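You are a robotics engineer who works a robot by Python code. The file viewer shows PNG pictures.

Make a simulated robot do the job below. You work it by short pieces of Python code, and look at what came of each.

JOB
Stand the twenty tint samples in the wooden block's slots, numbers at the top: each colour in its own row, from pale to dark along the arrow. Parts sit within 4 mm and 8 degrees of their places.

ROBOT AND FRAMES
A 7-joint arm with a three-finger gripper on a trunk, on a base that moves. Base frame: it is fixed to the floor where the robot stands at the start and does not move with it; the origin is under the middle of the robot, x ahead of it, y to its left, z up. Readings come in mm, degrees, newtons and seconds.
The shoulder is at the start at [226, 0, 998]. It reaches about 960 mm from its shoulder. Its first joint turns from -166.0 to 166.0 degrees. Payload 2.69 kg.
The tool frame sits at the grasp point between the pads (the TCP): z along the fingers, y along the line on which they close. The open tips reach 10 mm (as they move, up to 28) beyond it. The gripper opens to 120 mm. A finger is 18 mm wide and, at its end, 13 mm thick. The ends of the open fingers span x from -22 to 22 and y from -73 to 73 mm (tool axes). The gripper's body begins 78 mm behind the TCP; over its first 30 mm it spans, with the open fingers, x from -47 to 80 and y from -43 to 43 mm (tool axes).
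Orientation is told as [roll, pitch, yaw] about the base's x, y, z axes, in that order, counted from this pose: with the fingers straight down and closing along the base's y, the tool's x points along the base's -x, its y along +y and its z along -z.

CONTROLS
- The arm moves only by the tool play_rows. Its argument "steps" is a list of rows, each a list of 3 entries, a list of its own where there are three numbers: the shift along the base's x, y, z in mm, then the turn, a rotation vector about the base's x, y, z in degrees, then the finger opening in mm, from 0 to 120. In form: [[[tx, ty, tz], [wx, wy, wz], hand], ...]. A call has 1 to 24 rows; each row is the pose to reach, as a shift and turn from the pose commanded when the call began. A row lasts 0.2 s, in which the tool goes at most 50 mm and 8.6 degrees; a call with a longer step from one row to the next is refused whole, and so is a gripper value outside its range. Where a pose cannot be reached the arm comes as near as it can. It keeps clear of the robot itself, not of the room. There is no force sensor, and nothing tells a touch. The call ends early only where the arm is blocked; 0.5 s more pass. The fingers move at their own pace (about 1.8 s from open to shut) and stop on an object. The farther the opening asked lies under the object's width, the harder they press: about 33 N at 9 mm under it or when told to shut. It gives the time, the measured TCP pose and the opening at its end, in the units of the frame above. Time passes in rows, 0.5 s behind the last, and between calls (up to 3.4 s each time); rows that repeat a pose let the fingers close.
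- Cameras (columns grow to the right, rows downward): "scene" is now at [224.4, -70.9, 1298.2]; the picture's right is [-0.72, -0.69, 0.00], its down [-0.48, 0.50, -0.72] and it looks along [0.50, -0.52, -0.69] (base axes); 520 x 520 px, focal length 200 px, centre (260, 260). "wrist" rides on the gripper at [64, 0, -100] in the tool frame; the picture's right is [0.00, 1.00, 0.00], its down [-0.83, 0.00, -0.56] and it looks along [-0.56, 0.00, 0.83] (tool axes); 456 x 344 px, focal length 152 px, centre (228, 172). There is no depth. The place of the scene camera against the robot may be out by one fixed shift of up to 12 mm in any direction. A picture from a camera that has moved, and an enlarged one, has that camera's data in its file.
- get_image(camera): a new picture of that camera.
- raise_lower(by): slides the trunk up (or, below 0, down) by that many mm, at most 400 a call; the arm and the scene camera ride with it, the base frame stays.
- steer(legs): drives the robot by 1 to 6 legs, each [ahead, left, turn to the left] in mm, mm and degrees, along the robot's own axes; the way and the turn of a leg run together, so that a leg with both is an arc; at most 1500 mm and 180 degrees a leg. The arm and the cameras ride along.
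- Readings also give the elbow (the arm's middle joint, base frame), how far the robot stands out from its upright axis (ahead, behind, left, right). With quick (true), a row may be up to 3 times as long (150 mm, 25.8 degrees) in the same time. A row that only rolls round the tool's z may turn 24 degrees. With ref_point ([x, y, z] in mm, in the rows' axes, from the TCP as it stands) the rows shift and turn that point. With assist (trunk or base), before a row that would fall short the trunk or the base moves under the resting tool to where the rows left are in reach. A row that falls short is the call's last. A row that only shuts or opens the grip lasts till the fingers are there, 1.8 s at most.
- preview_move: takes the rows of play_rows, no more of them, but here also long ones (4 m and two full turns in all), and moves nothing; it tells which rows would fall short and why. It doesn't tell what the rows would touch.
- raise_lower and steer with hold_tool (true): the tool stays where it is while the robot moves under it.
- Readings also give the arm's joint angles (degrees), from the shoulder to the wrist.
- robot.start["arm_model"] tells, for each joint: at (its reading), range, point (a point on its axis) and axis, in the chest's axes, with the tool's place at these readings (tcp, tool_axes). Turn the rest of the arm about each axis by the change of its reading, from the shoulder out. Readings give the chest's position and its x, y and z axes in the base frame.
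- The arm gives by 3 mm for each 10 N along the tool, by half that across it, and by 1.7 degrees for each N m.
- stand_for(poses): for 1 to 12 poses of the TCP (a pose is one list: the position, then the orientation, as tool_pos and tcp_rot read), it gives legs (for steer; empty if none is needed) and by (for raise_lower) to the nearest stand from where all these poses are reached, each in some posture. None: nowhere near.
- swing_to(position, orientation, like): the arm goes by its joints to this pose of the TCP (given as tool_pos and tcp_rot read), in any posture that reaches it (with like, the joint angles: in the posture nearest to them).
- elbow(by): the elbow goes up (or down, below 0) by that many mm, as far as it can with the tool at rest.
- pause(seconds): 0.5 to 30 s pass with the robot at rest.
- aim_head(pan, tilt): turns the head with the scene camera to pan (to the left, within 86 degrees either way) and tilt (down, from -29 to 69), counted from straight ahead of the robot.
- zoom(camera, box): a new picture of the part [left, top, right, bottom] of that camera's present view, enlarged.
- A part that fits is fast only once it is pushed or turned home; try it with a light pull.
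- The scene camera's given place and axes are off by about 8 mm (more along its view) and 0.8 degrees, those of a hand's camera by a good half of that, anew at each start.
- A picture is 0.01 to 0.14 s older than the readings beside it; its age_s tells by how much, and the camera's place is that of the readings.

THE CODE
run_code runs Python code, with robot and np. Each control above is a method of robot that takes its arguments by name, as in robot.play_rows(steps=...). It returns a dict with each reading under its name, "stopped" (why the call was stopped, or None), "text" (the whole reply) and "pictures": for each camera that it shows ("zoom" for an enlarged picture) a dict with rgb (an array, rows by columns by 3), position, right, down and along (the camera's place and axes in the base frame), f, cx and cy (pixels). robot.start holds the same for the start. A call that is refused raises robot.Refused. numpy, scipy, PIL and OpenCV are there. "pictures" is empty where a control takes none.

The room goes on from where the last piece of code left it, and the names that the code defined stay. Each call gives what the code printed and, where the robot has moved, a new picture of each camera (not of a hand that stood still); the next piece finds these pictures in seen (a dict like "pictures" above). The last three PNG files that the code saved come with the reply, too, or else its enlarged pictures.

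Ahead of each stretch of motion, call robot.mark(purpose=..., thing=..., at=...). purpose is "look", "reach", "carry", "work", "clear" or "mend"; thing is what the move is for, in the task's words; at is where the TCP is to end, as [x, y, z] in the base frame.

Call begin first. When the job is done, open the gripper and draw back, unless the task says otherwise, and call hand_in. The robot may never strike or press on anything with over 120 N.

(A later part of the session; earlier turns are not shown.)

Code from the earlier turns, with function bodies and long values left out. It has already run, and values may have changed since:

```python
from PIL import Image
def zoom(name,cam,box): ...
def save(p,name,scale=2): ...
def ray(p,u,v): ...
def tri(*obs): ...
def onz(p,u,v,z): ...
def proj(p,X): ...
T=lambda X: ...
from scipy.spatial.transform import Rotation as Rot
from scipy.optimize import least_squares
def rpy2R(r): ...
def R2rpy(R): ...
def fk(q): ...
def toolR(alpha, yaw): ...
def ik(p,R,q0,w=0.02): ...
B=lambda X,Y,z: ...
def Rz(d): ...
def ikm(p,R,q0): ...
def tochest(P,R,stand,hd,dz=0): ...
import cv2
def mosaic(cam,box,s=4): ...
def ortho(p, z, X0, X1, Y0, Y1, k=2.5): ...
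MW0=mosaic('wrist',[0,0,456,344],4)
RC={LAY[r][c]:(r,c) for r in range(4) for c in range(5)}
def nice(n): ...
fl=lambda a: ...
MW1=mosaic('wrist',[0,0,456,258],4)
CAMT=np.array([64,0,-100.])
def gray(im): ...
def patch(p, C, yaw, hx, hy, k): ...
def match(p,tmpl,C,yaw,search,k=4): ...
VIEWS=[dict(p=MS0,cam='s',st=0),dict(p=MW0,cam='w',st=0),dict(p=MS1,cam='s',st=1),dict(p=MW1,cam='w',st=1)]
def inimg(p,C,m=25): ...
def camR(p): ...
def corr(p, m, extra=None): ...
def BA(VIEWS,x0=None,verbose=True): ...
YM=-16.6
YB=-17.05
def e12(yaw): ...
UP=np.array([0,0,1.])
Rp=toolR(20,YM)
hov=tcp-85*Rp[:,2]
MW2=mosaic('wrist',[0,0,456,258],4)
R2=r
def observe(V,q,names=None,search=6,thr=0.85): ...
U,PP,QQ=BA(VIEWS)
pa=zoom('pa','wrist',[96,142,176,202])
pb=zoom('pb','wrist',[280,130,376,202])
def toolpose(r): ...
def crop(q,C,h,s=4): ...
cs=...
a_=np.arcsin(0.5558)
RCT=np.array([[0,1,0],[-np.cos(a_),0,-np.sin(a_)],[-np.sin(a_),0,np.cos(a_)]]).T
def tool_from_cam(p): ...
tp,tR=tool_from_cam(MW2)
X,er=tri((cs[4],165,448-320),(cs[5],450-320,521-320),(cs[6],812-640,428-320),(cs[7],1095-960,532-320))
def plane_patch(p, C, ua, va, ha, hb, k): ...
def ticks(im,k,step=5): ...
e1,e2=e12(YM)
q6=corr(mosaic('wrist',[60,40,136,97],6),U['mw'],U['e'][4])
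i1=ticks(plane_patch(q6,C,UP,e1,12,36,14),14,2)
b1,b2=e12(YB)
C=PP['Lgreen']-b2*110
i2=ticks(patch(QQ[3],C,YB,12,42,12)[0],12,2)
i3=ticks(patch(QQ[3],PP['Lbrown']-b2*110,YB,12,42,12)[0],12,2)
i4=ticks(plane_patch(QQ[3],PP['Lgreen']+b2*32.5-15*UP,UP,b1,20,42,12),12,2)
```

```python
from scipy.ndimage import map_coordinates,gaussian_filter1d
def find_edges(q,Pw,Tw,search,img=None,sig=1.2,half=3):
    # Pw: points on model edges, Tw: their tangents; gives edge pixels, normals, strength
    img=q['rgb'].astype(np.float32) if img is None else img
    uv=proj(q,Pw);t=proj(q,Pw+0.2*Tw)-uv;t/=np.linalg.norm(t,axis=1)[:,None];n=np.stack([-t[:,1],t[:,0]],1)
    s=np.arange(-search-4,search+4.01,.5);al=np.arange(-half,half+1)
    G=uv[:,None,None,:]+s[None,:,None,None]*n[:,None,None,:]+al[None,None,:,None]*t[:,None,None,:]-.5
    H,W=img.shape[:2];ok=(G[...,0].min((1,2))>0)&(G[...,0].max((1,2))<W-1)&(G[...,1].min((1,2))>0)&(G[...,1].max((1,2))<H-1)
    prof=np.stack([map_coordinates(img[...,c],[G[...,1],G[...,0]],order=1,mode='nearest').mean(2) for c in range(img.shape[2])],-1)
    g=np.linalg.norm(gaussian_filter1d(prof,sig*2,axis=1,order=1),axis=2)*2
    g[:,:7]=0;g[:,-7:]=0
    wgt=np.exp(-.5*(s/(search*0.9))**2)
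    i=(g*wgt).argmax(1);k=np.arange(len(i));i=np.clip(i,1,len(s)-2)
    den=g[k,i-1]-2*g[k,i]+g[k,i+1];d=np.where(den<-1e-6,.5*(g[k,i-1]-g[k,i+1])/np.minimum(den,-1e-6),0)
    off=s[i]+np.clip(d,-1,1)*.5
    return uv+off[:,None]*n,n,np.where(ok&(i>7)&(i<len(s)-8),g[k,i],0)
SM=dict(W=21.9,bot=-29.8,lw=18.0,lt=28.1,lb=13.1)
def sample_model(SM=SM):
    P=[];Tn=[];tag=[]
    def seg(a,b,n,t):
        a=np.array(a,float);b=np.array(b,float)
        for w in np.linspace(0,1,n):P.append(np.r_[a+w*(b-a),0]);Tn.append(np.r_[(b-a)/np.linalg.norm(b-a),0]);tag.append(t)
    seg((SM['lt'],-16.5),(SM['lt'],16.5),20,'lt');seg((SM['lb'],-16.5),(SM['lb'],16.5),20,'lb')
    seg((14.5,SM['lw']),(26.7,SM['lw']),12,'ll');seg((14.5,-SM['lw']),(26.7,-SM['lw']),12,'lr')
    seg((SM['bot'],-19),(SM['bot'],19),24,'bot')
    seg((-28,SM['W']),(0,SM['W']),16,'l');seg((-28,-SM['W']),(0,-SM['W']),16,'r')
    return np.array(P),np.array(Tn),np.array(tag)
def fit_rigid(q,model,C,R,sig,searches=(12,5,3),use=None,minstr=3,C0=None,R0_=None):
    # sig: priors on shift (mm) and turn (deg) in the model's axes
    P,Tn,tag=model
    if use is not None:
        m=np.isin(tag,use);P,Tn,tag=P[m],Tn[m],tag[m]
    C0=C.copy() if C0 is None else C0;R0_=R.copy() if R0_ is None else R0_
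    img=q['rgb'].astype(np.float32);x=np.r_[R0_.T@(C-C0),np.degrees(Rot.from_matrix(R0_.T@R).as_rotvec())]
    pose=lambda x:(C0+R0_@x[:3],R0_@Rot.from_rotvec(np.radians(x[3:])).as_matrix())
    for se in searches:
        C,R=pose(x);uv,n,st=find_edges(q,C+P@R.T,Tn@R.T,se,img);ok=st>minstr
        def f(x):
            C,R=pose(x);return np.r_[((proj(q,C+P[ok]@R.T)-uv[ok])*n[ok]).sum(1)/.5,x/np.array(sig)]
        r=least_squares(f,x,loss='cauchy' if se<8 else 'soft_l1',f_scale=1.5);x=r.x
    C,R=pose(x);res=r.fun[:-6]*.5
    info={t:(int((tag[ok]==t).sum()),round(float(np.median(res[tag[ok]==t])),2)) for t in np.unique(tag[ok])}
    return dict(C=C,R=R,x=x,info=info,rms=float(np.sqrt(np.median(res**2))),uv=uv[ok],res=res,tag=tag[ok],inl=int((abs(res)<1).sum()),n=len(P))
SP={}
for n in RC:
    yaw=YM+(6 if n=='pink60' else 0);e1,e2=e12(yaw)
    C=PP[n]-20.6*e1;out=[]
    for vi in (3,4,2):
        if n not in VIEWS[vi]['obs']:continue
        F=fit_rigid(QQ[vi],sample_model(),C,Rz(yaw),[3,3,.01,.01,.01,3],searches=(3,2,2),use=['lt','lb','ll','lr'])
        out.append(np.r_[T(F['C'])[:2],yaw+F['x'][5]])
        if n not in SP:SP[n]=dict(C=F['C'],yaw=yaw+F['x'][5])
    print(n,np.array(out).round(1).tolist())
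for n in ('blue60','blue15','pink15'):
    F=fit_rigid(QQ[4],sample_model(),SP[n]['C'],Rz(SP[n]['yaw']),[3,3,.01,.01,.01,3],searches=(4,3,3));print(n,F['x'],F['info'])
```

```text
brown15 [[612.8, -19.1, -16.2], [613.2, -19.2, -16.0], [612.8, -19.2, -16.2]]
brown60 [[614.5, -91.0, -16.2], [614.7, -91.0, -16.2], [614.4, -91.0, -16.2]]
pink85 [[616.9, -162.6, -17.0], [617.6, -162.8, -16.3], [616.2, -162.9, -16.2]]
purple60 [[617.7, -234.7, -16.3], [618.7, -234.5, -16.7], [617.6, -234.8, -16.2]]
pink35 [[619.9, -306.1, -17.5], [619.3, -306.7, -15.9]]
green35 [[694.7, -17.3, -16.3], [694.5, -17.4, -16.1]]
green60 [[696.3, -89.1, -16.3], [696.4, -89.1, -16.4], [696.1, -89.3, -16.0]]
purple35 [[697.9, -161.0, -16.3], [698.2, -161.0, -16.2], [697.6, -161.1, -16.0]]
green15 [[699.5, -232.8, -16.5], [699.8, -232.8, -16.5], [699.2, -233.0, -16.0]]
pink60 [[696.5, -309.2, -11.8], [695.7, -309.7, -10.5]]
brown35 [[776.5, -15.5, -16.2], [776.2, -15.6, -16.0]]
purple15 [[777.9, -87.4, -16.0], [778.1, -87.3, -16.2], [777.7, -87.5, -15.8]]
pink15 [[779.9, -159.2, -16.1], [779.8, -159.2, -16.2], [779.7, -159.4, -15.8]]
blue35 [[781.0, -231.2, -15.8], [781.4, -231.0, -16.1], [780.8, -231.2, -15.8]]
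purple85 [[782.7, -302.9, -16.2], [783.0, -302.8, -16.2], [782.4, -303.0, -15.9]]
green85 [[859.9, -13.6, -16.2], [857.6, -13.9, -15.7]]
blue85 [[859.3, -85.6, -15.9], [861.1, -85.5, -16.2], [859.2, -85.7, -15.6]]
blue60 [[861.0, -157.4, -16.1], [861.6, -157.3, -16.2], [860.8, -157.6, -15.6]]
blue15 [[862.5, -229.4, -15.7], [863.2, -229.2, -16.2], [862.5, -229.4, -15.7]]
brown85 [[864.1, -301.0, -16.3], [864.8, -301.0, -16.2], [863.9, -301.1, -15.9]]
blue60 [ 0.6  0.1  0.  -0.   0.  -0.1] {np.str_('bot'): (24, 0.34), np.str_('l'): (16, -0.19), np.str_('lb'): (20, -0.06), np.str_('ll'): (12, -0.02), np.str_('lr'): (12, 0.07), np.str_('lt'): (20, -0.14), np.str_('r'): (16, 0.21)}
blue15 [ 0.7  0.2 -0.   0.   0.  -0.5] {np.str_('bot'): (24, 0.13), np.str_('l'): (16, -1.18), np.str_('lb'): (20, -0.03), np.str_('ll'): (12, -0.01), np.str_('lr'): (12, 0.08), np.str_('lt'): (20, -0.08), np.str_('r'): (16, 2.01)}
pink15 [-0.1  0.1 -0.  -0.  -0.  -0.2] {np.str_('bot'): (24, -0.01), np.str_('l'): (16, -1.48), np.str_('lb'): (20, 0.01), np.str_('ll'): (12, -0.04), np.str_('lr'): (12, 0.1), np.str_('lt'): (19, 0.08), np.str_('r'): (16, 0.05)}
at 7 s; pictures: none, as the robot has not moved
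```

```python
from scipy.spatial.transform import Slerp
YM=-16.2
# regular grid for the samples that lie square
ns=[n for n in RC if n not in('pink60','pink85','pink35','green85')]
A_=np.array([[1,*RC[n]] for n in ns]);co=np.linalg.lstsq(A_,np.array([SP[n]['C'] for n in ns]),rcond=None)[0]
for n in RC:
    if n!='pink60':SP[n]=dict(C=np.array([1,*RC[n]])@co,yaw=YM)
SP['pink60']['yaw']=-10.8
ZT=28.;SC=14.;DEP=4.5;AL=20.
def grasp_pose(n):
    e1,_=e12(SP[n]['yaw']);return SP[n]['C']+SC*e1-DEP*UP,toolR(AL,SP[n]['yaw'])
def Gof(p,R): return p+ZT*R[:,2]
def rows_from(cur,seq):
    p0,R0_=cur;out=[]
    for G,R,o in seq:
        out.append([fl(G-ZT*R[:,2]-p0),[float(round(v,3)) for v in np.degrees(Rot.from_matrix(R@R0_.T).as_rotvec())],float(round(o,1))])
    return out
def line(G0,R0_,G1,R1,ws,os_):
    sl=Slerp([0,1],Rot.from_matrix(np.array([R0_,R1])))
    os_=np.broadcast_to(os_,len(ws))
    return [(G0+w*(G1-G0),sl(w).as_matrix(),o) for w,o in zip(ws,os_)]
def ease(n): 
    t=np.arange(1,n+1)/n;return t*t*(3-2*t)
def brief(r): print('t',r['t'],'stopped',r['stopped'],'open',r['opening'],'q',r['joint angles'],'trunk',r['trunk travel left (down, up)'])
def now():
    return tool_from_cam(robot.get_image(camera='wrist')['pictures']['wrist'])
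cur=now();G1,R1=grasp_pose('pink15')
rows=rows_from(cur,line(Gof(*cur),cur[1],G1-18*R1[:,2],R1,ease(6),56))
r=robot.play_rows(steps=rows);brief(r)
cur=now();print('aim',G1-(18+ZT)*R1[:,2],'cam',cur[0],R2rpy(cur[1]).round(2).tolist(),'read',r['tool_pos'],r['tcp_rot'])
MW3=mosaic('wrist',[0,0,456,258],4)
V=dict(p=MW3,cam='w',st=1);observe(V,corr(MW3,U['mw']));VIEWS.append(V)
U,PP,QQ=BA(VIEWS)
p6=mosaic('wrist',[152,80,304,194],6);Image.fromarray(p6['rgb']).save('a.png')
```

```text
t 8.3 stopped None open 55.5 q [-41.7, 106.6, 99.0, 85.3, 59.2, 97.6, -42.1] trunk [-575.0, 38.0]
aim [ 724.  -394.5  838.4] cam [ 725.5 -395.1  837.1] [-0.06, -19.89, 163.58] read [726.2, -394.1, 838.9] [0.1, -19.9, 163.2]
mw [ 3.9  -0.45 -1.    0.07 -0.47  0.26] +- [0.74 2.28 2.47 0.07 0.16 0.16]
ms [ 1.97  0.25 -3.53  0.21 -0.8  -0.56] +- [3.03 4.18 4.75 0.1  0.18 0.17]
sh [-1.2  -0.1   0.77] +- [3.23 3.2  5.35]
b0 [0.2  0.34 0.03] +- [1.38 1.26 0.08]
zs 798.84 +- 3.26
zb 807.88 +- 3.27
s 28 rms 0.02 max 0.1 [-0.02  0.02  0.02  0.   -0.   -0.01]
w 17 rms 0.03 max 0.1 [ 0.03 -0.    0.05 -0.01 -0.03  0.01]
s 28 rms 0.02 max 0.1 [ 0.01 -0.03 -0.02 -0.   -0.    0.02]
w 24 rms 0.03 max 0.1 [-0.02  0.05 -0.04 -0.03  0.03  0.04]
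w 18 rms 0.04 max 0.1 [ 0.87 -0.33 -0.58 -0.08 -0.06 -0.06]
w 13 rms 0.03 max 0.1 [-0.87  0.27  0.57  0.01  0.07  0.01]
at 8 s; pictures: scene, wrist, a.png
```

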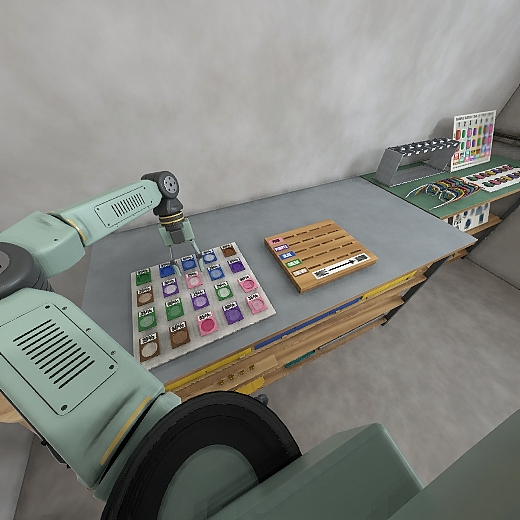

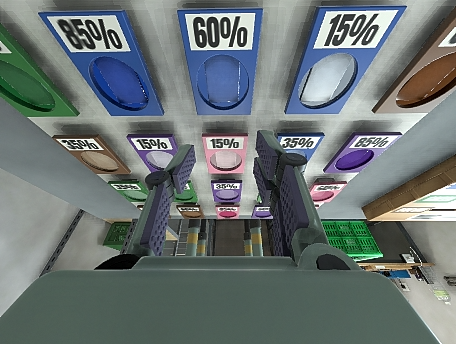

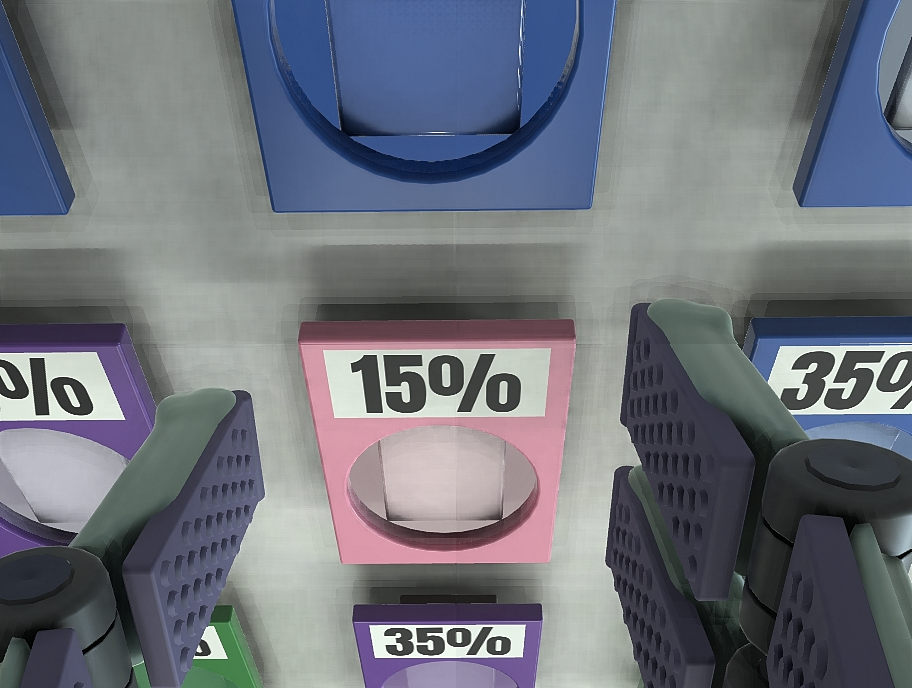

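```python
CMD=[np.array(fl(hov))+np.array(rows[-1][0]),Rot.from_rotvec(np.radians(rows[-1][1])).as_matrix()@rpy2R(fl(R2rpy(Rp)))]
print('CMD',CMD[0],R2rpy(CMD[1]).round(2).tolist())
def true_tool(q,mw):
    # tool pose from a corrected camera pose
    R=camR(q)@Rot.from_rotvec(np.radians(mw[3:])).as_matrix().T
    pos=q['position']-R@mw[:3];Rt=R@RCT.T
    return pos-Rt@CAMT,Rt
for i in (4,5):
    a,b=true_tool(QQ[i],U['mw']);print(a,R2rpy(b).round(2).tolist())
print('hov',hov)
tp,tR=tool_from_cam(p6);q=corr(p6,U['mw'])
for uv,y in [((252,392),-27.75),((265,497),-27.75),((633,304),27.75),((620,420),27.75),((615,467),27.75),((606,556),27.75)]:
    o,d=ray(q,*uv);o=tR.T@(o-tp);d=tR.T@d
    print(o+d*(y-o[1])/d[1], o+d*(27.5-o[2])/d[2])
q=corr(p6,U['mw'],U['e'][5])
C=SP['pink15']['C'].copy();C[2]=U['zs']
F=fit_rigid(q,sample_model(),C,Rz(YM),[3,3,3,3,3,3],searches=(10,4,3));print(F['x'].round(2).tolist(),F['info'],F['rms'])
a,b=true_tool(q,U['mw']);print('sample in tool',b.T@(F['C']-a))
```

```text
CMD [ 724.8 -393.2  839.1] [0.02, -19.8, 163.6]
[ 746.1 -406.   897.9] [0.04, -20.12, 163.52]
[ 724.5 -394.8  837.8] [-0.05, -19.96, 163.59]
hov [ 745.8 -404.3  899.3]
[  9.5 -27.8  26.3] [  9.  -28.   27.5]
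[ -7.9 -27.8  25.1] [ -9.3 -28.4  27.5]
[23.2 27.8 24.6] [22.2 28.3 27.5]
[ 5.  27.7 25.6] [ 4.  28.1 27.5]
[-3.2 27.8 25.8] [-4.2 28.1 27.5]
[-20.1  27.8  25.9] [-21.2  28.1  27.5]
[0.89, 0.08, 0.32, 0.0, 0.03, -0.01] {np.str_('bot'): (24, -0.01), np.str_('l'): (16, -0.15), np.str_('lb'): (20, 0.17), np.str_('ll'): (12, 0.14), np.str_('lr'): (12, -0.12), np.str_('lt'): (20, -0.14), np.str_('r'): (16, 0.15)} 0.12298025865766803
sample in tool [-14.4  -0.1  46.4]
at 8 s; pictures: none, as the robot has not moved
```

```python
ZT=27.3
def play(act,seq,**kw):
    # act: where the tool really is; seq: (tip point, rotation, opening) to reach
    global CMD,LAST
    rows=rows_from(act,seq)
    r=robot.play_rows(steps=rows,**kw);LAST=r
    CMD=[CMD[0]+np.array(rows[-1][0]),Rot.from_rotvec(np.radians(rows[-1][1])).as_matrix()@CMD[1]]
    brief(r)
    d=np.array(r['tool_pos'])-CMD[0]
    if r['stopped'] or np.linalg.norm(d)>4:print('!!!',d,r['text'])
    return r
act=true_tool(q,U['mw'])
SP['pink15']['C']=F['C'].copy()
G1,R1=grasp_pose('pink15')
seq=line(Gof(*act),act[1],G1,R1,[.45,.85,1],56)+[(G1,R1,36)]
r=play(act,seq)
p7=mosaic('wrist',[152,80,304,194],6);Image.fromarray(p7['rgb']).save('a.png')
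def inhand(p,guess=None,searches=(14,6,3)):
    # sample's pose in the tool's axes
    tp,tR=tool_from_cam(p);q=corr(p,U['mw'])
    Rg=toolR(AL,0);Cg=np.array([0,0,ZT])+Rg.T@np.array([-SC,0,DEP]);Rs=Rg.T
    if guess is not None:Cg,Rs=guess
    F=fit_rigid(q,sample_model(),tp+tR@Cg,tR@Rs,[4,3,4,4,6,4],searches=searches,use=['lt','lb','ll','lr','bot'])
    F['Ct']=tR.T@(F['C']-tp);F['Rt']=tR.T@F['R'];return F
F=inhand(p7);print(F['x'].round(2).tolist(),F['info'],F['rms'])
```

```text
t 9.9 stopped None open 43.9 q [-42.3, 105.5, 99.9, 87.2, 60.1, 95.7, -43.1] trunk [-575.0, 38.0]
[-0.48, 0.36, -0.26, 0.02, 0.05, -1.05] {np.str_('bot'): (24, -0.03), np.str_('lb'): (20, 0.16), np.str_('ll'): (12, -0.01), np.str_('lr'): (12, 0.02), np.str_('lt'): (20, -0.13)} 0.06251971745074436
at 10 s; pictures: scene, wrist, a.png
```

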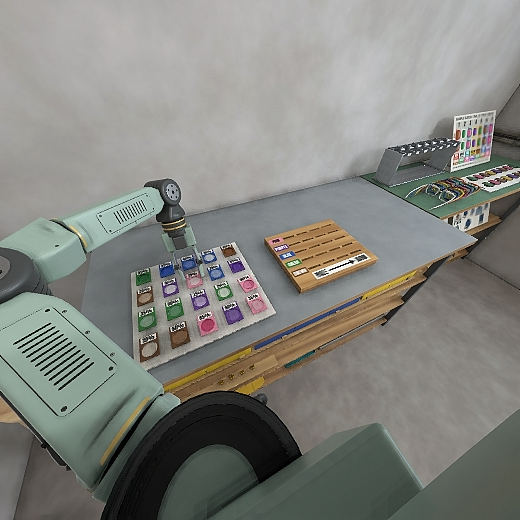

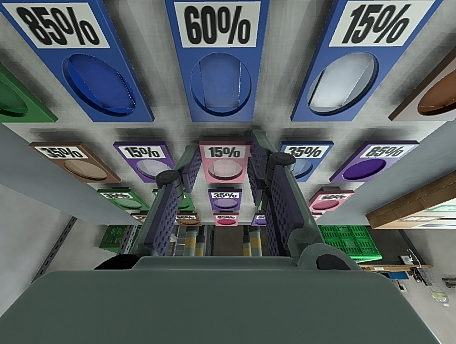

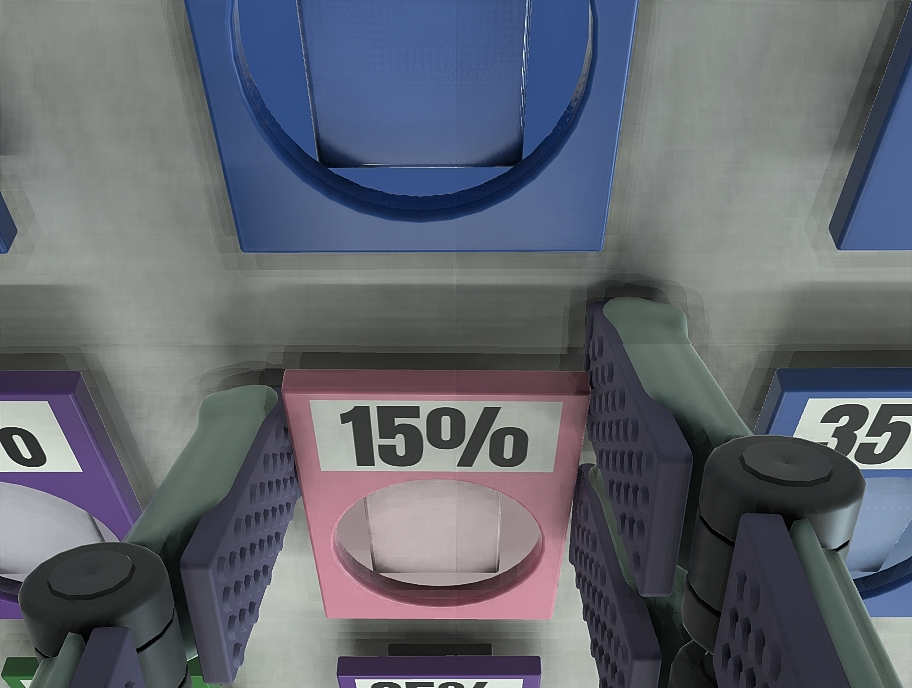

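```python
from scipy.interpolate import BSpline
HAND=(F['Ct'],F['Rt'])
dz=U['zs']-SP['brown15']['C'][2]
# redo the sample grid in the present solution
for n in RC:
    C=SP[n]['C'].copy();C[2]=U['zs']
    for vi in (5,4,3):
        if n in VIEWS[vi]['obs'] and not(n in('green85','brown85') and vi==5):
            Fx=fit_rigid(QQ[vi],sample_model(),C,Rz(SP[n]['yaw']),[3,3,.01,.01,.01,3],searches=(8,4,2) if RC[n][0]>1 else (4,3,2),use=['lt','lb','ll','lr'])
            SP[n]['fit']=Fx['C'];SP[n]['fy']=SP[n]['yaw']+Fx['x'][5]
            if vi==3 or RC[n][0]>1:break
ns=[n for n in RC if n!='pink60']
A_=np.array([[1,*RC[n]] for n in ns]);Y_=np.array([SP[n]['fit'] for n in ns])
co=np.array([least_squares(lambda c:A_@c-Y_[:,k],co[:,k],loss='cauchy',f_scale=.2).x for k in range(3)]).T
print('pitch',np.linalg.norm(co[1]).round(2),np.linalg.norm(co[2]).round(2),np.degrees(np.arctan2(co[1][1],co[1][0])).round(2),abs(A_@co-Y_).max(1).round(1))
for n in ns:SP[n]['C']=np.array([1,*RC[n]])@co
SP['pink60']['C']=SP['pink60']['fit'];print(SP['pink60'])
COLS=['pink','purple','blue','green','brown'];PCT=['15','35','60','85']
def block_model():
    P=[];Tn=[];tag=[]
    def seg(a,b,n,t):
        a=np.array(a,float);b=np.array(b,float)
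        for w in np.linspace(0,1,n):P.append(np.r_[a+w*(b-a),0]);Tn.append(np.r_[(b-a)/np.linalg.norm(b-a),0]);tag.append(t)
    for i in range(5):
        x=-42*i
        seg((x+12.9,31),(x+12.9,79),14,'Lt%d'%i);seg((x-12.9,31),(x-12.9,79),14,'Lb%d'%i)
        seg((x-11,27),(x+11,27),10,'Lr%d'%i);seg((x-11,82),(x+11,82),10,'Ll%d'%i)
    seg((-186,20),(-186,-194),40,'At');seg((-216,20),(-216,-194),40,'Ab');seg((-188,23),(-214,23),10,'Al');seg((-188,-197),(-214,-197),10,'Ar')
    return np.array(P),np.array(Tn),np.array(tag)
b1,b2=e12(YB);BO=PP['Lpink']-54.5*b2
for vi in (3,2,0):
    Fb=fit_rigid(QQ[vi],block_model(),BO,Rz(YB),[3,3,.01,.01,.01,3],searches=(4,3,2));print(vi,Fb['x'].round(2).tolist(),round(Fb['rms'],2))
    if vi==3:print({str(k):v[1] for k,v in Fb['info'].items()});BLK=dict(C=Fb['C'],yaw=YB+Fb['x'][5])
print(BLK)
```

```text
pitch 82.07 72.08 -16.22 [0.  0.  0.9 0.  0.7 0.  0.  0.  0.1 0.1 0.1 1.2 0.1 0.1 0.  1.1 1.3 1.  0.1]
{'C': array([ 571.6, -504.7,  798.8]), 'yaw': -10.8, 'fit': array([ 571.6, -504.7,  798.8]), 'fy': np.float64(-11.913191686408373)}
3 [-0.39, -0.15, 0.0, -0.0, 0.18, -0.14] 0.11
{'Ab': -0.07, 'Al': 0.37, 'Ar': 0.11, 'At': 0.07, 'Lb0': 0.52, 'Lb1': -0.07, 'Lb2': -0.02, 'Lb3': 0.07, 'Lb4': 0.17, 'Ll0': -0.11, 'Ll1': -0.16, 'Ll2': -0.07, 'Ll3': 0.02, 'Ll4': 0.17, 'Lr0': -0.27, 'Lr1': -0.04, 'Lr2': 0.1, 'Lr3': 0.23, 'Lr4': 0.32, 'Lt0': -0.44, 'Lt1': -0.16, 'Lt2': -0.08, 'Lt3': -0.02, 'Lt4': -0.06}
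2 [-0.29, -0.37, 0.0, -0.0, 0.0, -0.14] 0.09
0 [-0.28, -0.38, 0.0, -0.0, 0.0, -0.14] 0.08
{'C': array([ 629.7, -757. ,  807.9]), 'yaw': np.float64(-17.190054851342342)}
at 10 s; pictures: none, as the robot has not moved
```

```python
def fit_rigid(q,model,C,R,sig,searches=(12,5,3),use=None,minstr=3,mask=None):
    P,Tn,tag=model
    m=np.ones(len(P),bool) if use is None else np.isin(tag,use)
    if mask is not None:m&=mask
    P,Tn,tag=P[m],Tn[m],tag[m]
    C0=C.copy();R0_=R.copy();img=q['rgb'].astype(np.float32);x=np.zeros(6)
    pose=lambda x:(C0+R0_@x[:3],R0_@Rot.from_rotvec(np.radians(x[3:])).as_matrix())
    for se in searches:
        C,R=pose(x);uv,n,st=find_edges(q,C+P@R.T,Tn@R.T,se,img);ok=st>minstr
        def raw(x):
            C,R=pose(x);return ((proj(q,C+P[ok]@R.T)-uv[ok])*n[ok]).sum(1)
        for c in ([se/2,se/5,.7] if se>4 else [.6]):
            def f(x):
                d=raw(x);return np.r_[np.sign(d)*c*np.sqrt(np.log1p((d/c)**2))/.5,x/np.array(sig)]
            r=least_squares(f,x,x_scale=np.minimum(sig,1));x=r.x
    C,R=pose(x);res=raw(x)
    info={str(t):(int((tag[ok]==t).sum()),round(float(np.median(res[tag[ok]==t])),2)) for t in np.unique(tag[ok])}
    return dict(C=C,R=R,x=x,info=info,rms=float(np.sqrt(np.median(res**2))),uv=uv[ok],res=res,tag=tag[ok],inl=int((abs(res)<1).sum()),n=len(P),sd=np.sqrt(np.diag(np.linalg.inv(r.jac.T@r.jac))))
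BLK['C']=np.array([629.7,-757.1,807.9]);YB=BLK['yaw']=-17.19;b1,b2=e12(YB)
def slot(n):
    return BLK['C']-42*COLS.index(n[:-2])*b1-58*PCT.index(n[-2:])*b2
RSTAND=np.stack([UP,b2,-b1],1)
def place_pose(n,hand,h,off=(0,0)):
    # h: height of the sample above its seat
    Cs=slot(n)+(-2.5+off[0])*b1+off[1]*b2+(12+h)*UP
    R=RSTAND@hand[1].T;p=Cs-R@hand[0]
    return Gof(p,R),R
def bspl(ctrl,N=400):
    ctrl=np.array(ctrl);k=min(3,len(ctrl)-1);m=len(ctrl)-k
    return BSpline(np.r_[[0]*k,np.linspace(0,1,m+1),[1]*k],ctrl,k)(np.linspace(0,1,N))
def timed(ctrl,Ra,Rb,vmax=47,wmax=8.2,acc=17,vend=0,N=400):
    # ctrl rows: x,y,z of the tip point, share of the turn, opening
    c=bspl(ctrl,N);Rs=Slerp([0,1],Rot.from_matrix(np.array([Ra,Rb])))(np.clip(c[:,3],0,1)).as_matrix()
    P=c[:,:3]-ZT*Rs[:,:,2];ang=np.degrees(Rot.from_matrix(Ra.T@Rb).magnitude())
    ds=np.maximum(np.maximum(np.linalg.norm(np.diff(P,axis=0),axis=1),abs(np.diff(c[:,3]))*ang*vmax/wmax),1e-6)
    s=np.r_[0,np.cumsum(ds)];sm=(s[1:]+s[:-1])/2
    v=np.minimum(vmax,np.minimum(np.sqrt(2*acc*sm+9),np.sqrt(2*acc*(s[-1]-sm)+9+vend**2)))
    t=np.r_[0,np.cumsum(ds/v)];n=int(np.ceil(t[-1]))
    u=np.interp(np.arange(1,n+1)/n*t[-1],t,np.arange(N))
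    cc=np.stack([np.interp(u,np.arange(N),c[:,k]) for k in range(5)],1)
    Rr=Slerp([0,1],Rot.from_matrix(np.array([Ra,Rb])))(np.clip(cc[:,3],0,1)).as_matrix()
    return [(a[:3],R,a[4]) for a,R in zip(cc,Rr)]
PLACED=[];GONE=[]
def obstacles(skip=None):
    ob=[]
    for n in RC:
        if n==skip:continue
        if n in PLACED:ob.append((n,slot(n)+12*UP,Rz(YB),np.array([2.5,22,30])))
        elif n not in GONE:ob.append((n,SP[n]['C']-2.5*UP,Rz(SP[n]['yaw']),np.array([30,22,2.5])))
    ob.append(('block',BLK['C']-100*b1-66*b2-15*UP,Rz(YB),np.array([130,155,15])))
    ob.append(('mat',co[0]+1.5*co[1]+2*co[2]-24*UP,Rz(YM),np.array([172,186,10])))
    return ob
def boxpts(lo,hi,n=(5,5,5)):
    return np.array(np.meshgrid(*[np.linspace(a,b,k) for a,b,k in zip(lo,hi,n)])).reshape(3,-1).T
def handpts(o,hand=None):
    h=o/2
    P=[boxpts((-9,-h-13,ZT-48),(9,-h,ZT),(5,3,9)),boxpts((-22,h,ZT-48),(22,h+13,ZT),(9,3,9)),boxpts((-22,-h-25,-80),(22,h+25,ZT-40),(3,9,5)),boxpts((-47,-50,-165),(80,50,-78))]
    if hand is not None:P.append(hand[0]+boxpts((-30,-22,-5),(30,22,0),(9,9,2))@hand[1].T)
    return np.vstack(P)
def clear(seq,hand=None,skip=None):
    ob=obstacles(skip);out=[]
    for i,(G,R,o) in enumerate(seq):
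        sub=[(G,R)] if i==0 else [(G,R),((G+seq[i-1][0])/2,line(G,R,G,seq[i-1][1],[.5],0)[0][1])]
        best=(1e9,'')
        for G_,R_ in sub:
            P=G_-ZT*R_[:,2]+handpts(max(o,44),hand)@R_.T
            for n,C,Rb,h in ob:
                d=np.linalg.norm(np.maximum(abs((P-C)@Rb)-h,0),axis=1).min()
                if d<best[0]:best=(d,n)
        out.append('%.0f%s'%(best[0],best[1][:2]))
    return ' '.join(out)
HOV=28.
def carry(n,G0,Ra,hand,o=36,h=HOV):
    G1,Rb=place_pose(n,hand,h)
    top=G1[2]+72
    d=G1-G0;d[2]=0
    zz=lambda P,z:np.r_[P[:2],z]
    ctrl=[np.r_[G0,0,o],np.r_[G0+25*UP,0,o],np.r_[zz(G0+.02*d,G0[2]+65),.02,o],np.r_[zz(G0+.3*d,top-5),.33,o],np.r_[zz(G0+.68*d,top+8),.72,o],np.r_[zz(G1-.02*d,top),.99,o],np.r_[G1+30*UP,1,o],np.r_[G1,1,o]]
    return timed(ctrl,Ra,Rb)
OFF=act[0]-(CMD[0]-np.array(rows_from(act,seq)[-1][0]))
act=(G1-ZT*R1[:,2],R1)
seq=carry('pink15',G1,R1,HAND);print(len(seq),clear(seq,HAND,'pink15'))
print(np.array([T(s[0]) for s in seq]).T)
pv=robot.preview_move(steps=rows_from(act,seq));print(pv['text'])
```

```text
16 13ma 18bl 43bl 69bl 84bl 93pu 99pu 101pu 102pu 94bl 89bl 85bl 75bl 46bl 21bl 10bl
[[ 794.4  794.8  796.8  799.6  802.4  805.3  808.2  811.2  814.2  817.3  820.5  823.8  827.2  829.6  829.9  829.9]
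 [-159.1 -163.6 -184.7 -214.1 -243.8 -273.9 -304.5 -335.7 -367.5 -400.1 -433.6 -468.3 -504.4 -529.  -532.6 -532.8]
 [ 805.4  830.7  864.3  888.8  906.1  918.8  927.6  933.4  936.9  938.7  938.9  936.6  927.4  898.7  873.2  862.4]]
every row is in reach
at 10 s; pictures: scene, wrist
```

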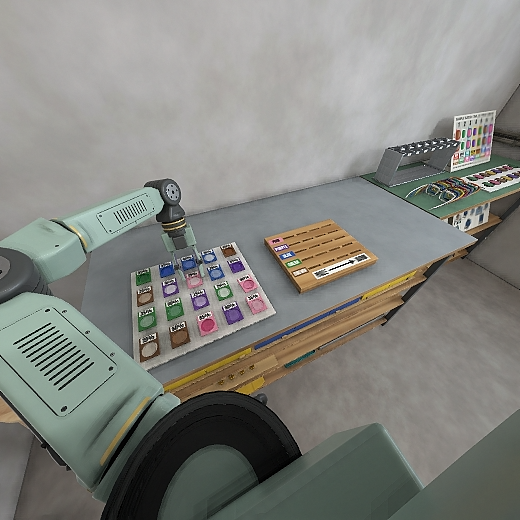

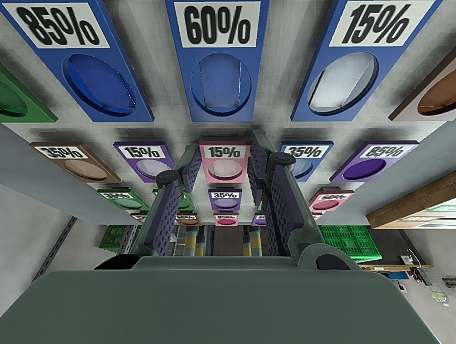

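```python
n='pink15'
Gs,Rs_=place_pose(n,HAND,0)
robot.mark(purpose='carry',thing=nice(n),at=fl(Gs-ZT*Rs_[:,2]))
r=play(act,seq);GONE.append(n)
print(CMD[0],R2rpy(CMD[1]).round(2).tolist(),r['tool_pos'],r['tcp_rot'],r['elbow'])
MW4=mosaic('wrist',[0,0,456,258],4);Image.fromarray(MW4['rgb']).resize((1368,774)).save('a.png')
p8=mosaic('wrist',[152,110,304,224],6);Image.fromarray(p8['rgb']).save('b.png')
F=inhand(p8);print(F['x'].round(2).tolist(),F['info'],F['rms'],F['sd'].round(2).tolist())
```

```text
t 13.6 stopped None open 43.9 q [3.5, 106.4, 108.9, 110.9, 144.4, 99.0, -119.8] trunk [-575.0, 38.0]
[ 607.1 -748.4  873. ] [3.21, 70.19, 165.74] [607.4, -748.9, 873.5] [3.5, 70.3, 165.9] [569.2, -393.1, 1087.9]
[-0.4, 0.4, -0.45, 0.16, 0.47, -1.06] {'bot': (24, 0.03), 'lb': (20, -0.2), 'll': (12, 0.02), 'lr': (12, -0.03), 'lt': (20, 0.11)} 0.07077819671559603 [0.08, 0.07, 0.07, 0.19, 0.04, 0.2]
at 14 s; pictures: scene, wrist, a.png, b.png
```

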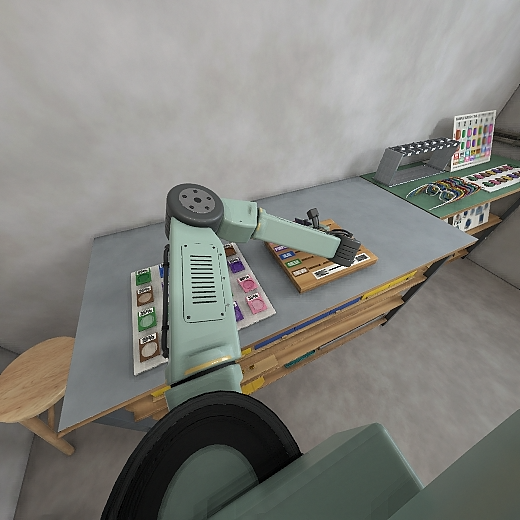

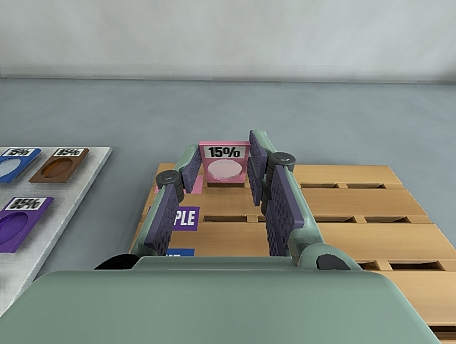

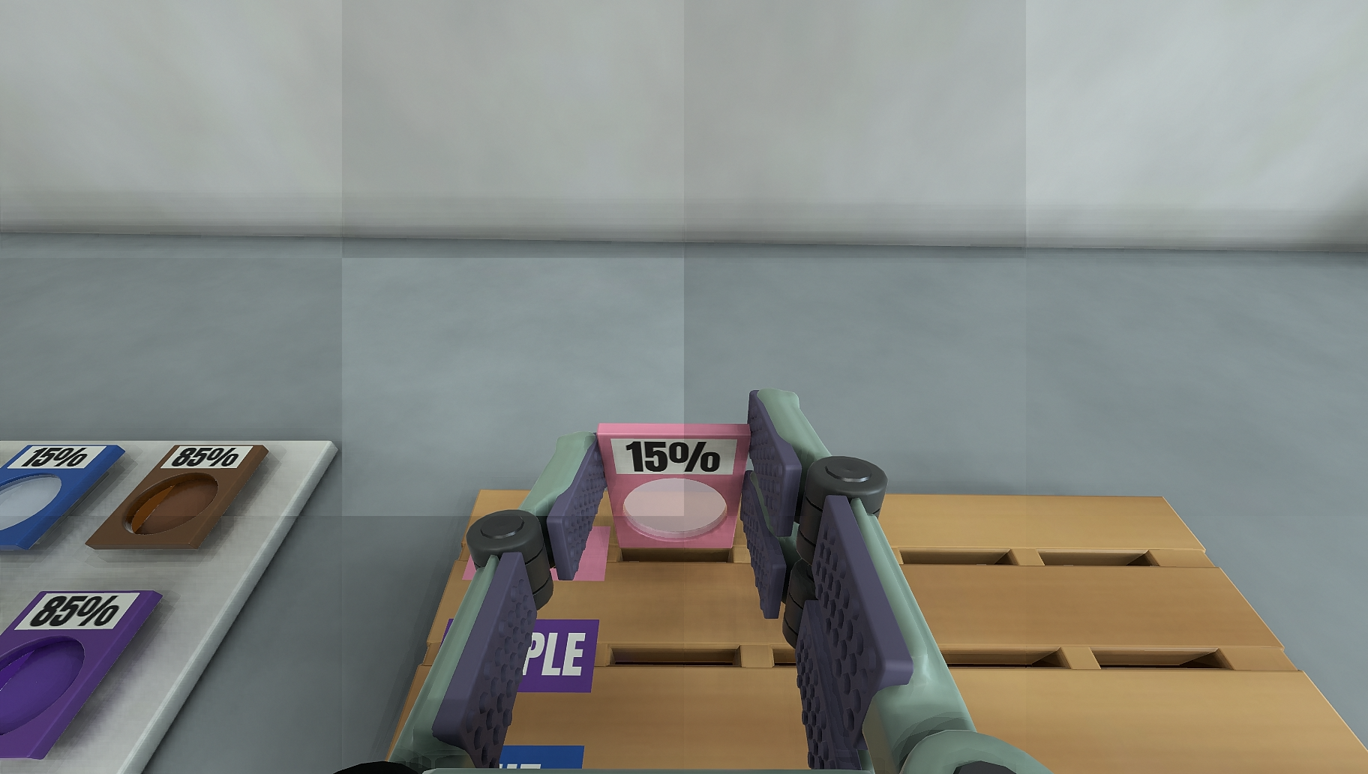

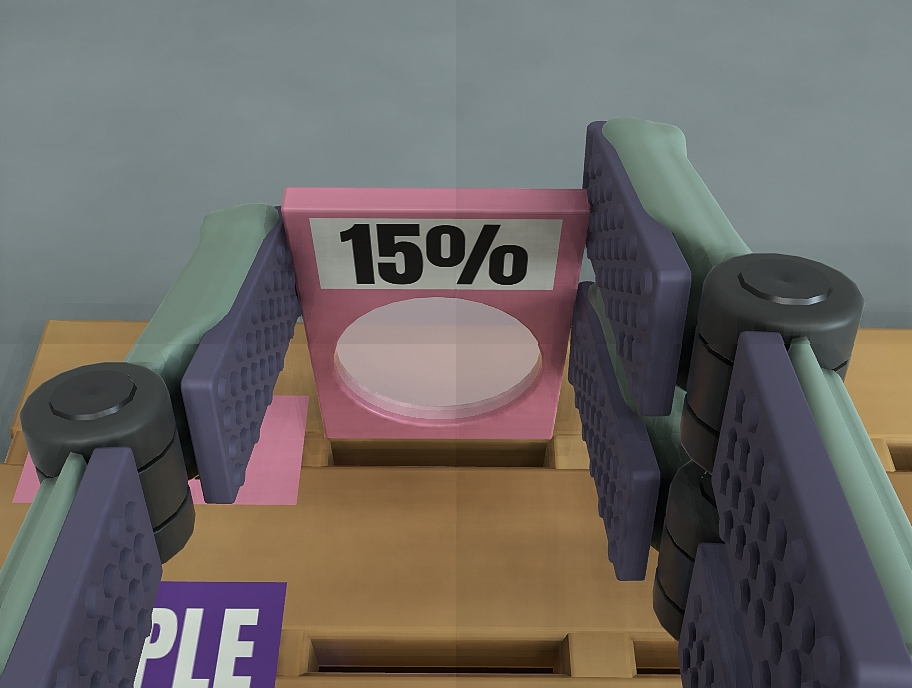

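```python
HAND=(F['Ct'],F['Rt'])
def cam_from_tool(p,pose,mw=None):
    mw=U['mw'] if mw is None else mw
    R=pose[1]@RCT;q=dict(p);q.update(position=pose[0]+pose[1]@CAMT,right=R[:,0],down=R[:,1],along=R[:,2])
    return corr(q,mw)
act=(seq[-1][0]-ZT*seq[-1][1][:,2],seq[-1][1]);print(act[0],tool_from_cam(MW4)[0],R2rpy(tool_from_cam(MW4)[1]))
def visible(q,Pw,pose,hand,o=44,placed=True):
    # False where the hand, the held sample or a standing sample hides the point
    H,W=q['rgb'].shape[:2];m=np.zeros((H,W),np.uint8);h=o/2
    bs=[((-11,-h-15,ZT-50),(11,-h+.5,ZT+2)),((-24,h-.5,ZT-50),(24,h+15,ZT+2)),((-12,-h-26,-70),(12,-h-1,ZT-42)),((-26,h+1,-70),(26,h+26,ZT-42))]
    sets=[pose[0]+boxpts(a,b,(2,2,2))@pose[1].T for a,b in bs]
    if hand is not None:sets.append(pose[0]+(hand[0]+boxpts((-31,-23,-6),(31,23,1),(2,2,2))@hand[1].T)@pose[1].T)
    if placed:
        for n in PLACED:sets.append(slot(n)+boxpts((-6,-26,0),(6,26,44),(2,2,2))@Rz(YB).T)
    for S in sets:
        S=S[(S-q['position'])@q['along']>5]
        if len(S)>2:cv2.fillConvexPoly(m,cv2.convexHull(np.round(proj(q,S)).astype(np.int32)),1)
    m[int(q['cy']+(253-172)*q['f']/151.55):]=1
    m=cv2.dilate(m,np.ones((9,9),np.uint8))
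    fr=(Pw-q['position'])@q['along']>10
    uv=np.round(proj(q,Pw)).astype(int);ins=fr&(uv[:,0]>8)&(uv[:,0]<W-8)&(uv[:,1]>8)&(uv[:,1]<H-8)
    out=np.zeros(len(Pw),bool);out[ins]=m[uv[ins,1],uv[ins,0]]==0
    return out
q=cam_from_tool(MW4,act)
# first fix the camera from flat labels only: block labels and the samples' labels on the mat
def world_model(names):
    P,Tn,tag=block_model();Rb=Rz(YB);Ps=[BLK['C']+P@Rb.T];Ts=[Tn@Rb.T];tg=[tag]
    sp,st,sg=sample_model();m=np.isin(sg,['lt','lb','ll','lr'])
    for n in names:
        R=Rz(SP[n]['yaw']);Ps.append(SP[n]['C']+sp[m]@R.T);Ts.append(st[m]@R.T);tg.append(np.array([n+t for t in sg[m]]))
    return np.vstack(Ps),np.vstack(Ts),np.concatenate(tg)
def locate(p,guess,model,hand,o=44,sig=(2,2,2,.4,.4,.4),searches=(14,6,3)):
    # true tool pose from known edges of the room
    q=cam_from_tool(p,guess);O=guess[0];P,Tn,tag=model
    F=fit_rigid(q,(P-O,Tn,tag),O,np.eye(3),sig,searches,mask=visible(q,P,guess,hand,o))
    Ri=F['R'].T;F['pose']=(O+Ri@(O-F['C']),Ri@guess[1]);return F
Fl=locate(MW4,act,world_model([n for n in RC if n not in GONE and n!='pink60']),HAND)
print(Fl['x'].round(2).tolist(),Fl['sd'].round(2).tolist(),Fl['rms'],Fl['inl'],Fl['info'])
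q=cam_from_tool(MW4,Fl['pose'])
im=patch(q,BLK['C']-25*b1-75*b2,YB,65,165,4.2)[0].copy()
for i in range(2):
    for j in range(4):
        y=(65-25+42*i)*4.2;x=(165-75+58*j)*4.2
        cv2.rectangle(im,(int(x-23.5*4.2),int(y-3.5*4.2)),(int(x+23.5*4.2),int(y+3.5*4.2)),(255,0,0),1)
Image.fromarray(im).save('a.png')
q8=cam_from_tool(p8,Fl['pose'])
Image.fromarray(np.vstack([ticks(patch(q8,BLK['C']-42*i*b1,YB,9,36,16)[0],16,1) for i in (0,1)]+[ticks(patch(q,BLK['C']-42*b1-174*b2,YB,9,36,16)[0],16,1)])).save('b.png')
```

```text
[ 606.9 -749.9  871.7] [ 606.7 -749.7  873.1] [  4.3  70.2 166.8]
[1.62, -0.21, 0.83, 0.49, 0.13, 0.06] [0.06, 0.05, 0.14, 0.03, 0.02, 0.01] 0.1253313403163088 200 {'Lb0': (1, -0.06), 'Lb1': (3, 0.26), 'Lr0': (7, -0.06), 'Lr1': (10, 0.09), 'Lt1': (2, -0.6), 'Lt2': (4, -0.13), 'blue15lb': (20, -0.07), 'blue15ll': (12, 0.02), 'blue15lr': (12, -0.21), 'blue15lt': (20, -0.0), 'brown85lb': (20, -0.11), 'brown85ll': (12, 0.24), 'brown85lr': (12, -0.06), 'brown85lt': (20, 1.08), 'purple85lb': (20, 0.16), 'purple85ll': (12, 0.12), 'purple85lr': (12, -0.14), 'purple85lt': (20, -0.12)}
at 14 s; pictures: a.png, b.png
```

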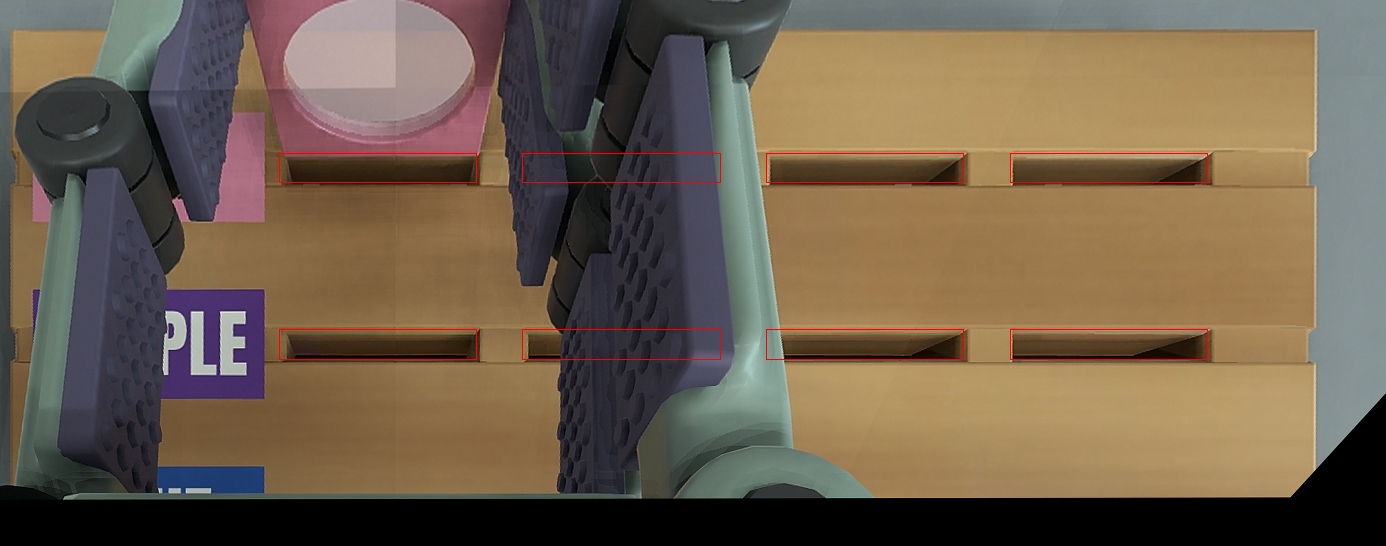

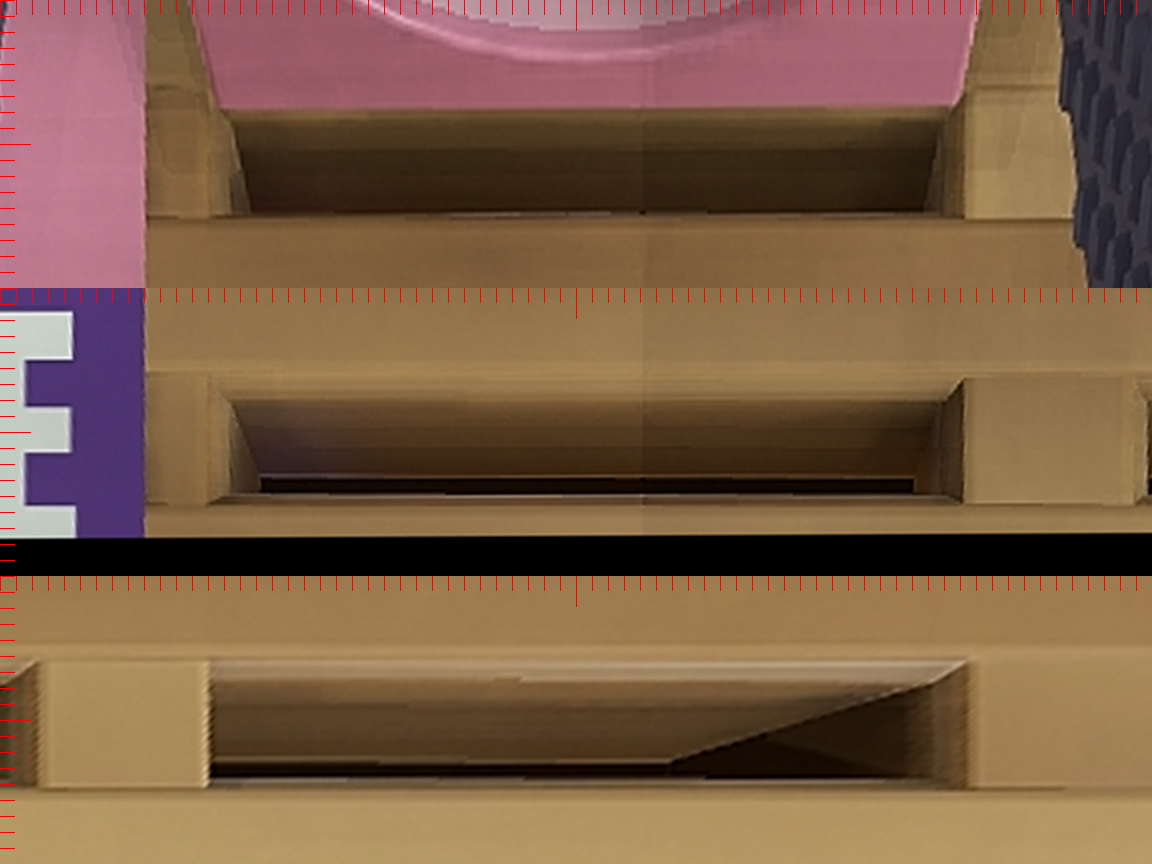

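```python
cb=Rz(YB).T@(q8['position']-BLK['C']);print('camera in block axes',cb)
def depth_from(app,true,c): return cb[2]*((true-c)/(app-c)-1)
print('depth by far wall',depth_from(-42-(476-432)/16,-42-.55+3,cb[0]),'by ends',cb[2]*(45/40.8-1))
BLK['C']=BLK['C']-.55*b1-.7*b2
LOFF=np.array([.55,.7,0])
EDGE=dict(far=33.2,right=-222.2,left=87.8)
def slot_model(campos):
    c=Rz(YB).T@(campos-BLK['C']);P=[];Tn=[];tag=[]
    def seg(a,b,n,t):
        a=np.array(a,float);b=np.array(b,float)
        for w in np.linspace(0,1,n):P.append(a+w*(b-a));Tn.append((b-a)/np.linalg.norm(b-a));tag.append(t)
    for i in range(5):
        for j in range(4):
            if COLS[i]+PCT[j] in PLACED:continue
            x,y=-42*i,-58*j
            tn=(x-3-c[0])/c[2]
            if tn>0.05:
                xe,ze=(x-4,0) if tn>.667 else (x-3,-1.5)
                seg((xe,y+18,ze),(xe,y-18,ze),12,'N%d%d'%(i,j))
            for s_ in(1,-1):
                tn=s_*(c[1]-(y+s_*22.5))/c[2]
                if tn>0.12:
                    ye,ze=(y+s_*23.5,0) if tn>.667 else (y+s_*22.5,-1.5)
                    seg((x-1.5,ye,ze),(x+1.5,ye,ze),6,'E%d%d'%(i,j))
    seg((EDGE['far'],80,0),(EDGE['far'],-215,0),50,'far')
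    for i in range(5):
        seg((-42*i+8,EDGE['right'],0),(-42*i+28,EDGE['right'],0),6,'right')
    P,Tn,tag=np.array(P),np.array(Tn),np.array(tag)
    P2,T2,g2=block_model()
    return BLK['C']+np.vstack([P,P2+LOFF])@Rz(YB).T,np.vstack([Tn,T2])@Rz(YB).T,np.concatenate([tag,g2])
M=slot_model(q['position'])
vis=visible(q,M[0],Fl['pose'],HAND)
uv,nn,st=find_edges(q,M[0][vis],M[1][vis],6)
for t in np.unique(M[2][vis]):
    m=(M[2][vis]==t)&(st>2)
    if m.any():
        d=np.array([Rz(YB).T@(onz(q,*a,p_[2])-p_) for a,p_ in zip(uv[m],M[0][vis][m])])
        print(t,m.sum(),np.median(d,0)[:2].round(2).tolist(),d.std(0)[:2].round(2).tolist(),st[m].mean().round(1))
```

```text
camera in block axes [-98.4  -1.5 158. ]
depth by far wall 15.31934015923029 by ends 16.268584507110642
E03 6 [-0.02, 0.03] [0.0, 0.01] 44.7
Lb0 1 [0.02, 0.0] [0.0, 0.0] 21.1
Lb1 3 [-0.06, -0.01] [0.02, 0.0] 22.1
Lr0 8 [-0.0, -0.02] [0.0, 0.01] 25.7
Lr1 10 [0.0, 0.02] [0.0, 0.01] 24.8
Lr2 1 [0.01, 0.07] [0.0, 0.0] 31.6
Lt1 2 [0.18, 0.02] [0.01, 0.0] 30.0
Lt2 3 [0.03, 0.01] [0.01, 0.0] 31.7
N00 12 [0.41, 0.0] [0.09, 0.02] 27.1
N03 12 [0.2, -0.11] [0.1, 0.05] 37.7
N10 12 [0.45, 0.0] [0.32, 0.02] 29.7
N13 11 [0.35, -0.23] [0.04, 0.02] 43.6
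far 16 [0.19, -0.1] [0.16, 0.09] 17.6
right 16 [0.2, -0.45] [0.22, 0.39] 20.4
at 14 s; pictures: none, as the robot has not moved
```

```python
EDGE.update(far=33.4,right=-222.5)
DS=16.
import inspect
def place_pose(n,hand,h,off=(0,0)):
    Cs=slot(n)+(-2.5+off[0])*b1+off[1]*b2+(30-DS+h)*UP
    R=RSTAND@hand[1].T;p=Cs-R@hand[0]
    return Gof(p,R),R
_sm=slot_model
def slot_model2(campos):
    P,Tn,tag=_sm(campos);P=P.copy();P[np.char.startswith(tag,'N')]+=.3*b1;return P,Tn,tag
def visible(q,Pw,pose,hand,o=44,placed=True):
    H,W=q['rgb'].shape[:2];m=np.zeros((H,W),np.uint8);h=o/2
    bs=[((-10,-h-14,ZT-50),(10,-h+.5,ZT+1)),((-23,h-.5,ZT-50),(23,h+14,ZT+1)),((-11,-h-24,ZT-66),(11,-h-4,ZT-42)),((-25,h+4,ZT-66),(25,h+24,ZT-42)),((-10,-h-21,-75),(10,-h-1,ZT-55)),((-23,h+1,-75),(23,h+21,ZT-55))]
    sets=[pose[0]+boxpts(a,b,(2,2,2))@pose[1].T for a,b in bs]
    if hand is not None:sets.append(pose[0]+(hand[0]+boxpts((-30.5,-22.5,-5.5),(30.5,22.5,.5),(2,2,2))@hand[1].T)@pose[1].T)
    if placed:
        for n in PLACED:sets.append(slot(n)+boxpts((-5.5,-24.5,0),(5.5,24.5,45),(2,2,2))@Rz(YB).T)
    for S in sets:
        S=S[(S-q['position'])@q['along']>5]
        if len(S)>2:cv2.fillConvexPoly(m,cv2.convexHull(np.round(proj(q,S)).astype(np.int32)),1)
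    m[max(0,int(q['cy']+(254-172)*q['f']/151.55)):]=1
    m=cv2.dilate(m,np.ones((9,9),np.uint8))
    fr=(Pw-q['position'])@q['along']>10
    uv=np.round(proj(q,Pw)).astype(int);ins=fr&(uv[:,0]>8)&(uv[:,0]<W-8)&(uv[:,1]>8)&(uv[:,1]<H-8)
    out=np.zeros(len(Pw),bool);out[ins]=m[uv[ins,1],uv[ins,0]]==0
    return out
def rel(n,pose,hand):
    # sample's bottom middle against its slot, and its lean
    R=pose[1]@hand[1];Bm=pose[0]+pose[1]@hand[0]+R@np.array([-30,0,-2.5])
    return (Rz(YB).T@(Bm-slot(n))).round(2).tolist(),(Rz(YB).T@np.degrees(Rot.from_matrix(R@RSTAND.T).as_rotvec())).round(2).tolist()
print('labels only',rel(n:='pink15',Fl['pose'],HAND))
Fl2=locate(MW4,act,slot_model2(q['position']),HAND)
print(Fl2['x'].round(2).tolist(),Fl2['sd'].round(2).tolist(),Fl2['rms'],Fl2['inl'],Fl2['n'],Fl2['info'])
print('block edges',rel(n,Fl2['pose'],HAND))
def insert_seq(n,pose,hand,o=36,hend=.4):
    G0=Gof(*pose);Ga,Rb=place_pose(n,hand,DS+4)
    return [(Ga,Rb,o)]+[(place_pose(n,hand,h)[0],Rb,o) for h in (DS,DS-6,3,hend)]
act=Fl2['pose'];seq=insert_seq(n,act,HAND);print(rows_from(act,seq))
```

```text
labels only ([-0.82, 0.03, 9.35], [-0.43, 0.14, 0.08])
[1.95, -0.01, 0.41, 0.32, 0.15, -0.05] [0.08, 0.05, 0.11, 0.04, 0.05, 0.02] 0.17109414475846083 120 130 {'E03': (6, 0.08), 'E13': (6, 0.08), 'Lb0': (1, 0.17), 'Lb1': (3, 1.12), 'Lr0': (8, 0.06), 'Lr1': (10, -0.02), 'Lr2': (1, -0.06), 'Lt0': (1, -0.89), 'Lt1': (3, -0.17), 'Lt2': (4, 1.13), 'N00': (12, 0.18), 'N02': (5, -0.21), 'N03': (12, -0.38), 'N10': (12, 0.15), 'N12': (1, -0.07), 'N13': (12, 0.24), 'far': (18, -0.17), 'right': (15, -0.17)}
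block edges ([-1.11, -0.05, 9.75], [-0.26, 0.18, 0.19])
[[[0.87, -0.39, -5.82], [0.192, -0.243, -0.189], 36.0], [[0.87, -0.39, -9.82], [0.192, -0.243, -0.189], 36.0], [[0.87, -0.39, -15.82], [0.192, -0.243, -0.189], 36.0], [[0.87, -0.39, -22.82], [0.192, -0.243, -0.189], 36.0], [[0.87, -0.39, -25.42], [0.192, -0.243, -0.189], 36.0]]
at 14 s; pictures: none, as the robot has not moved
```

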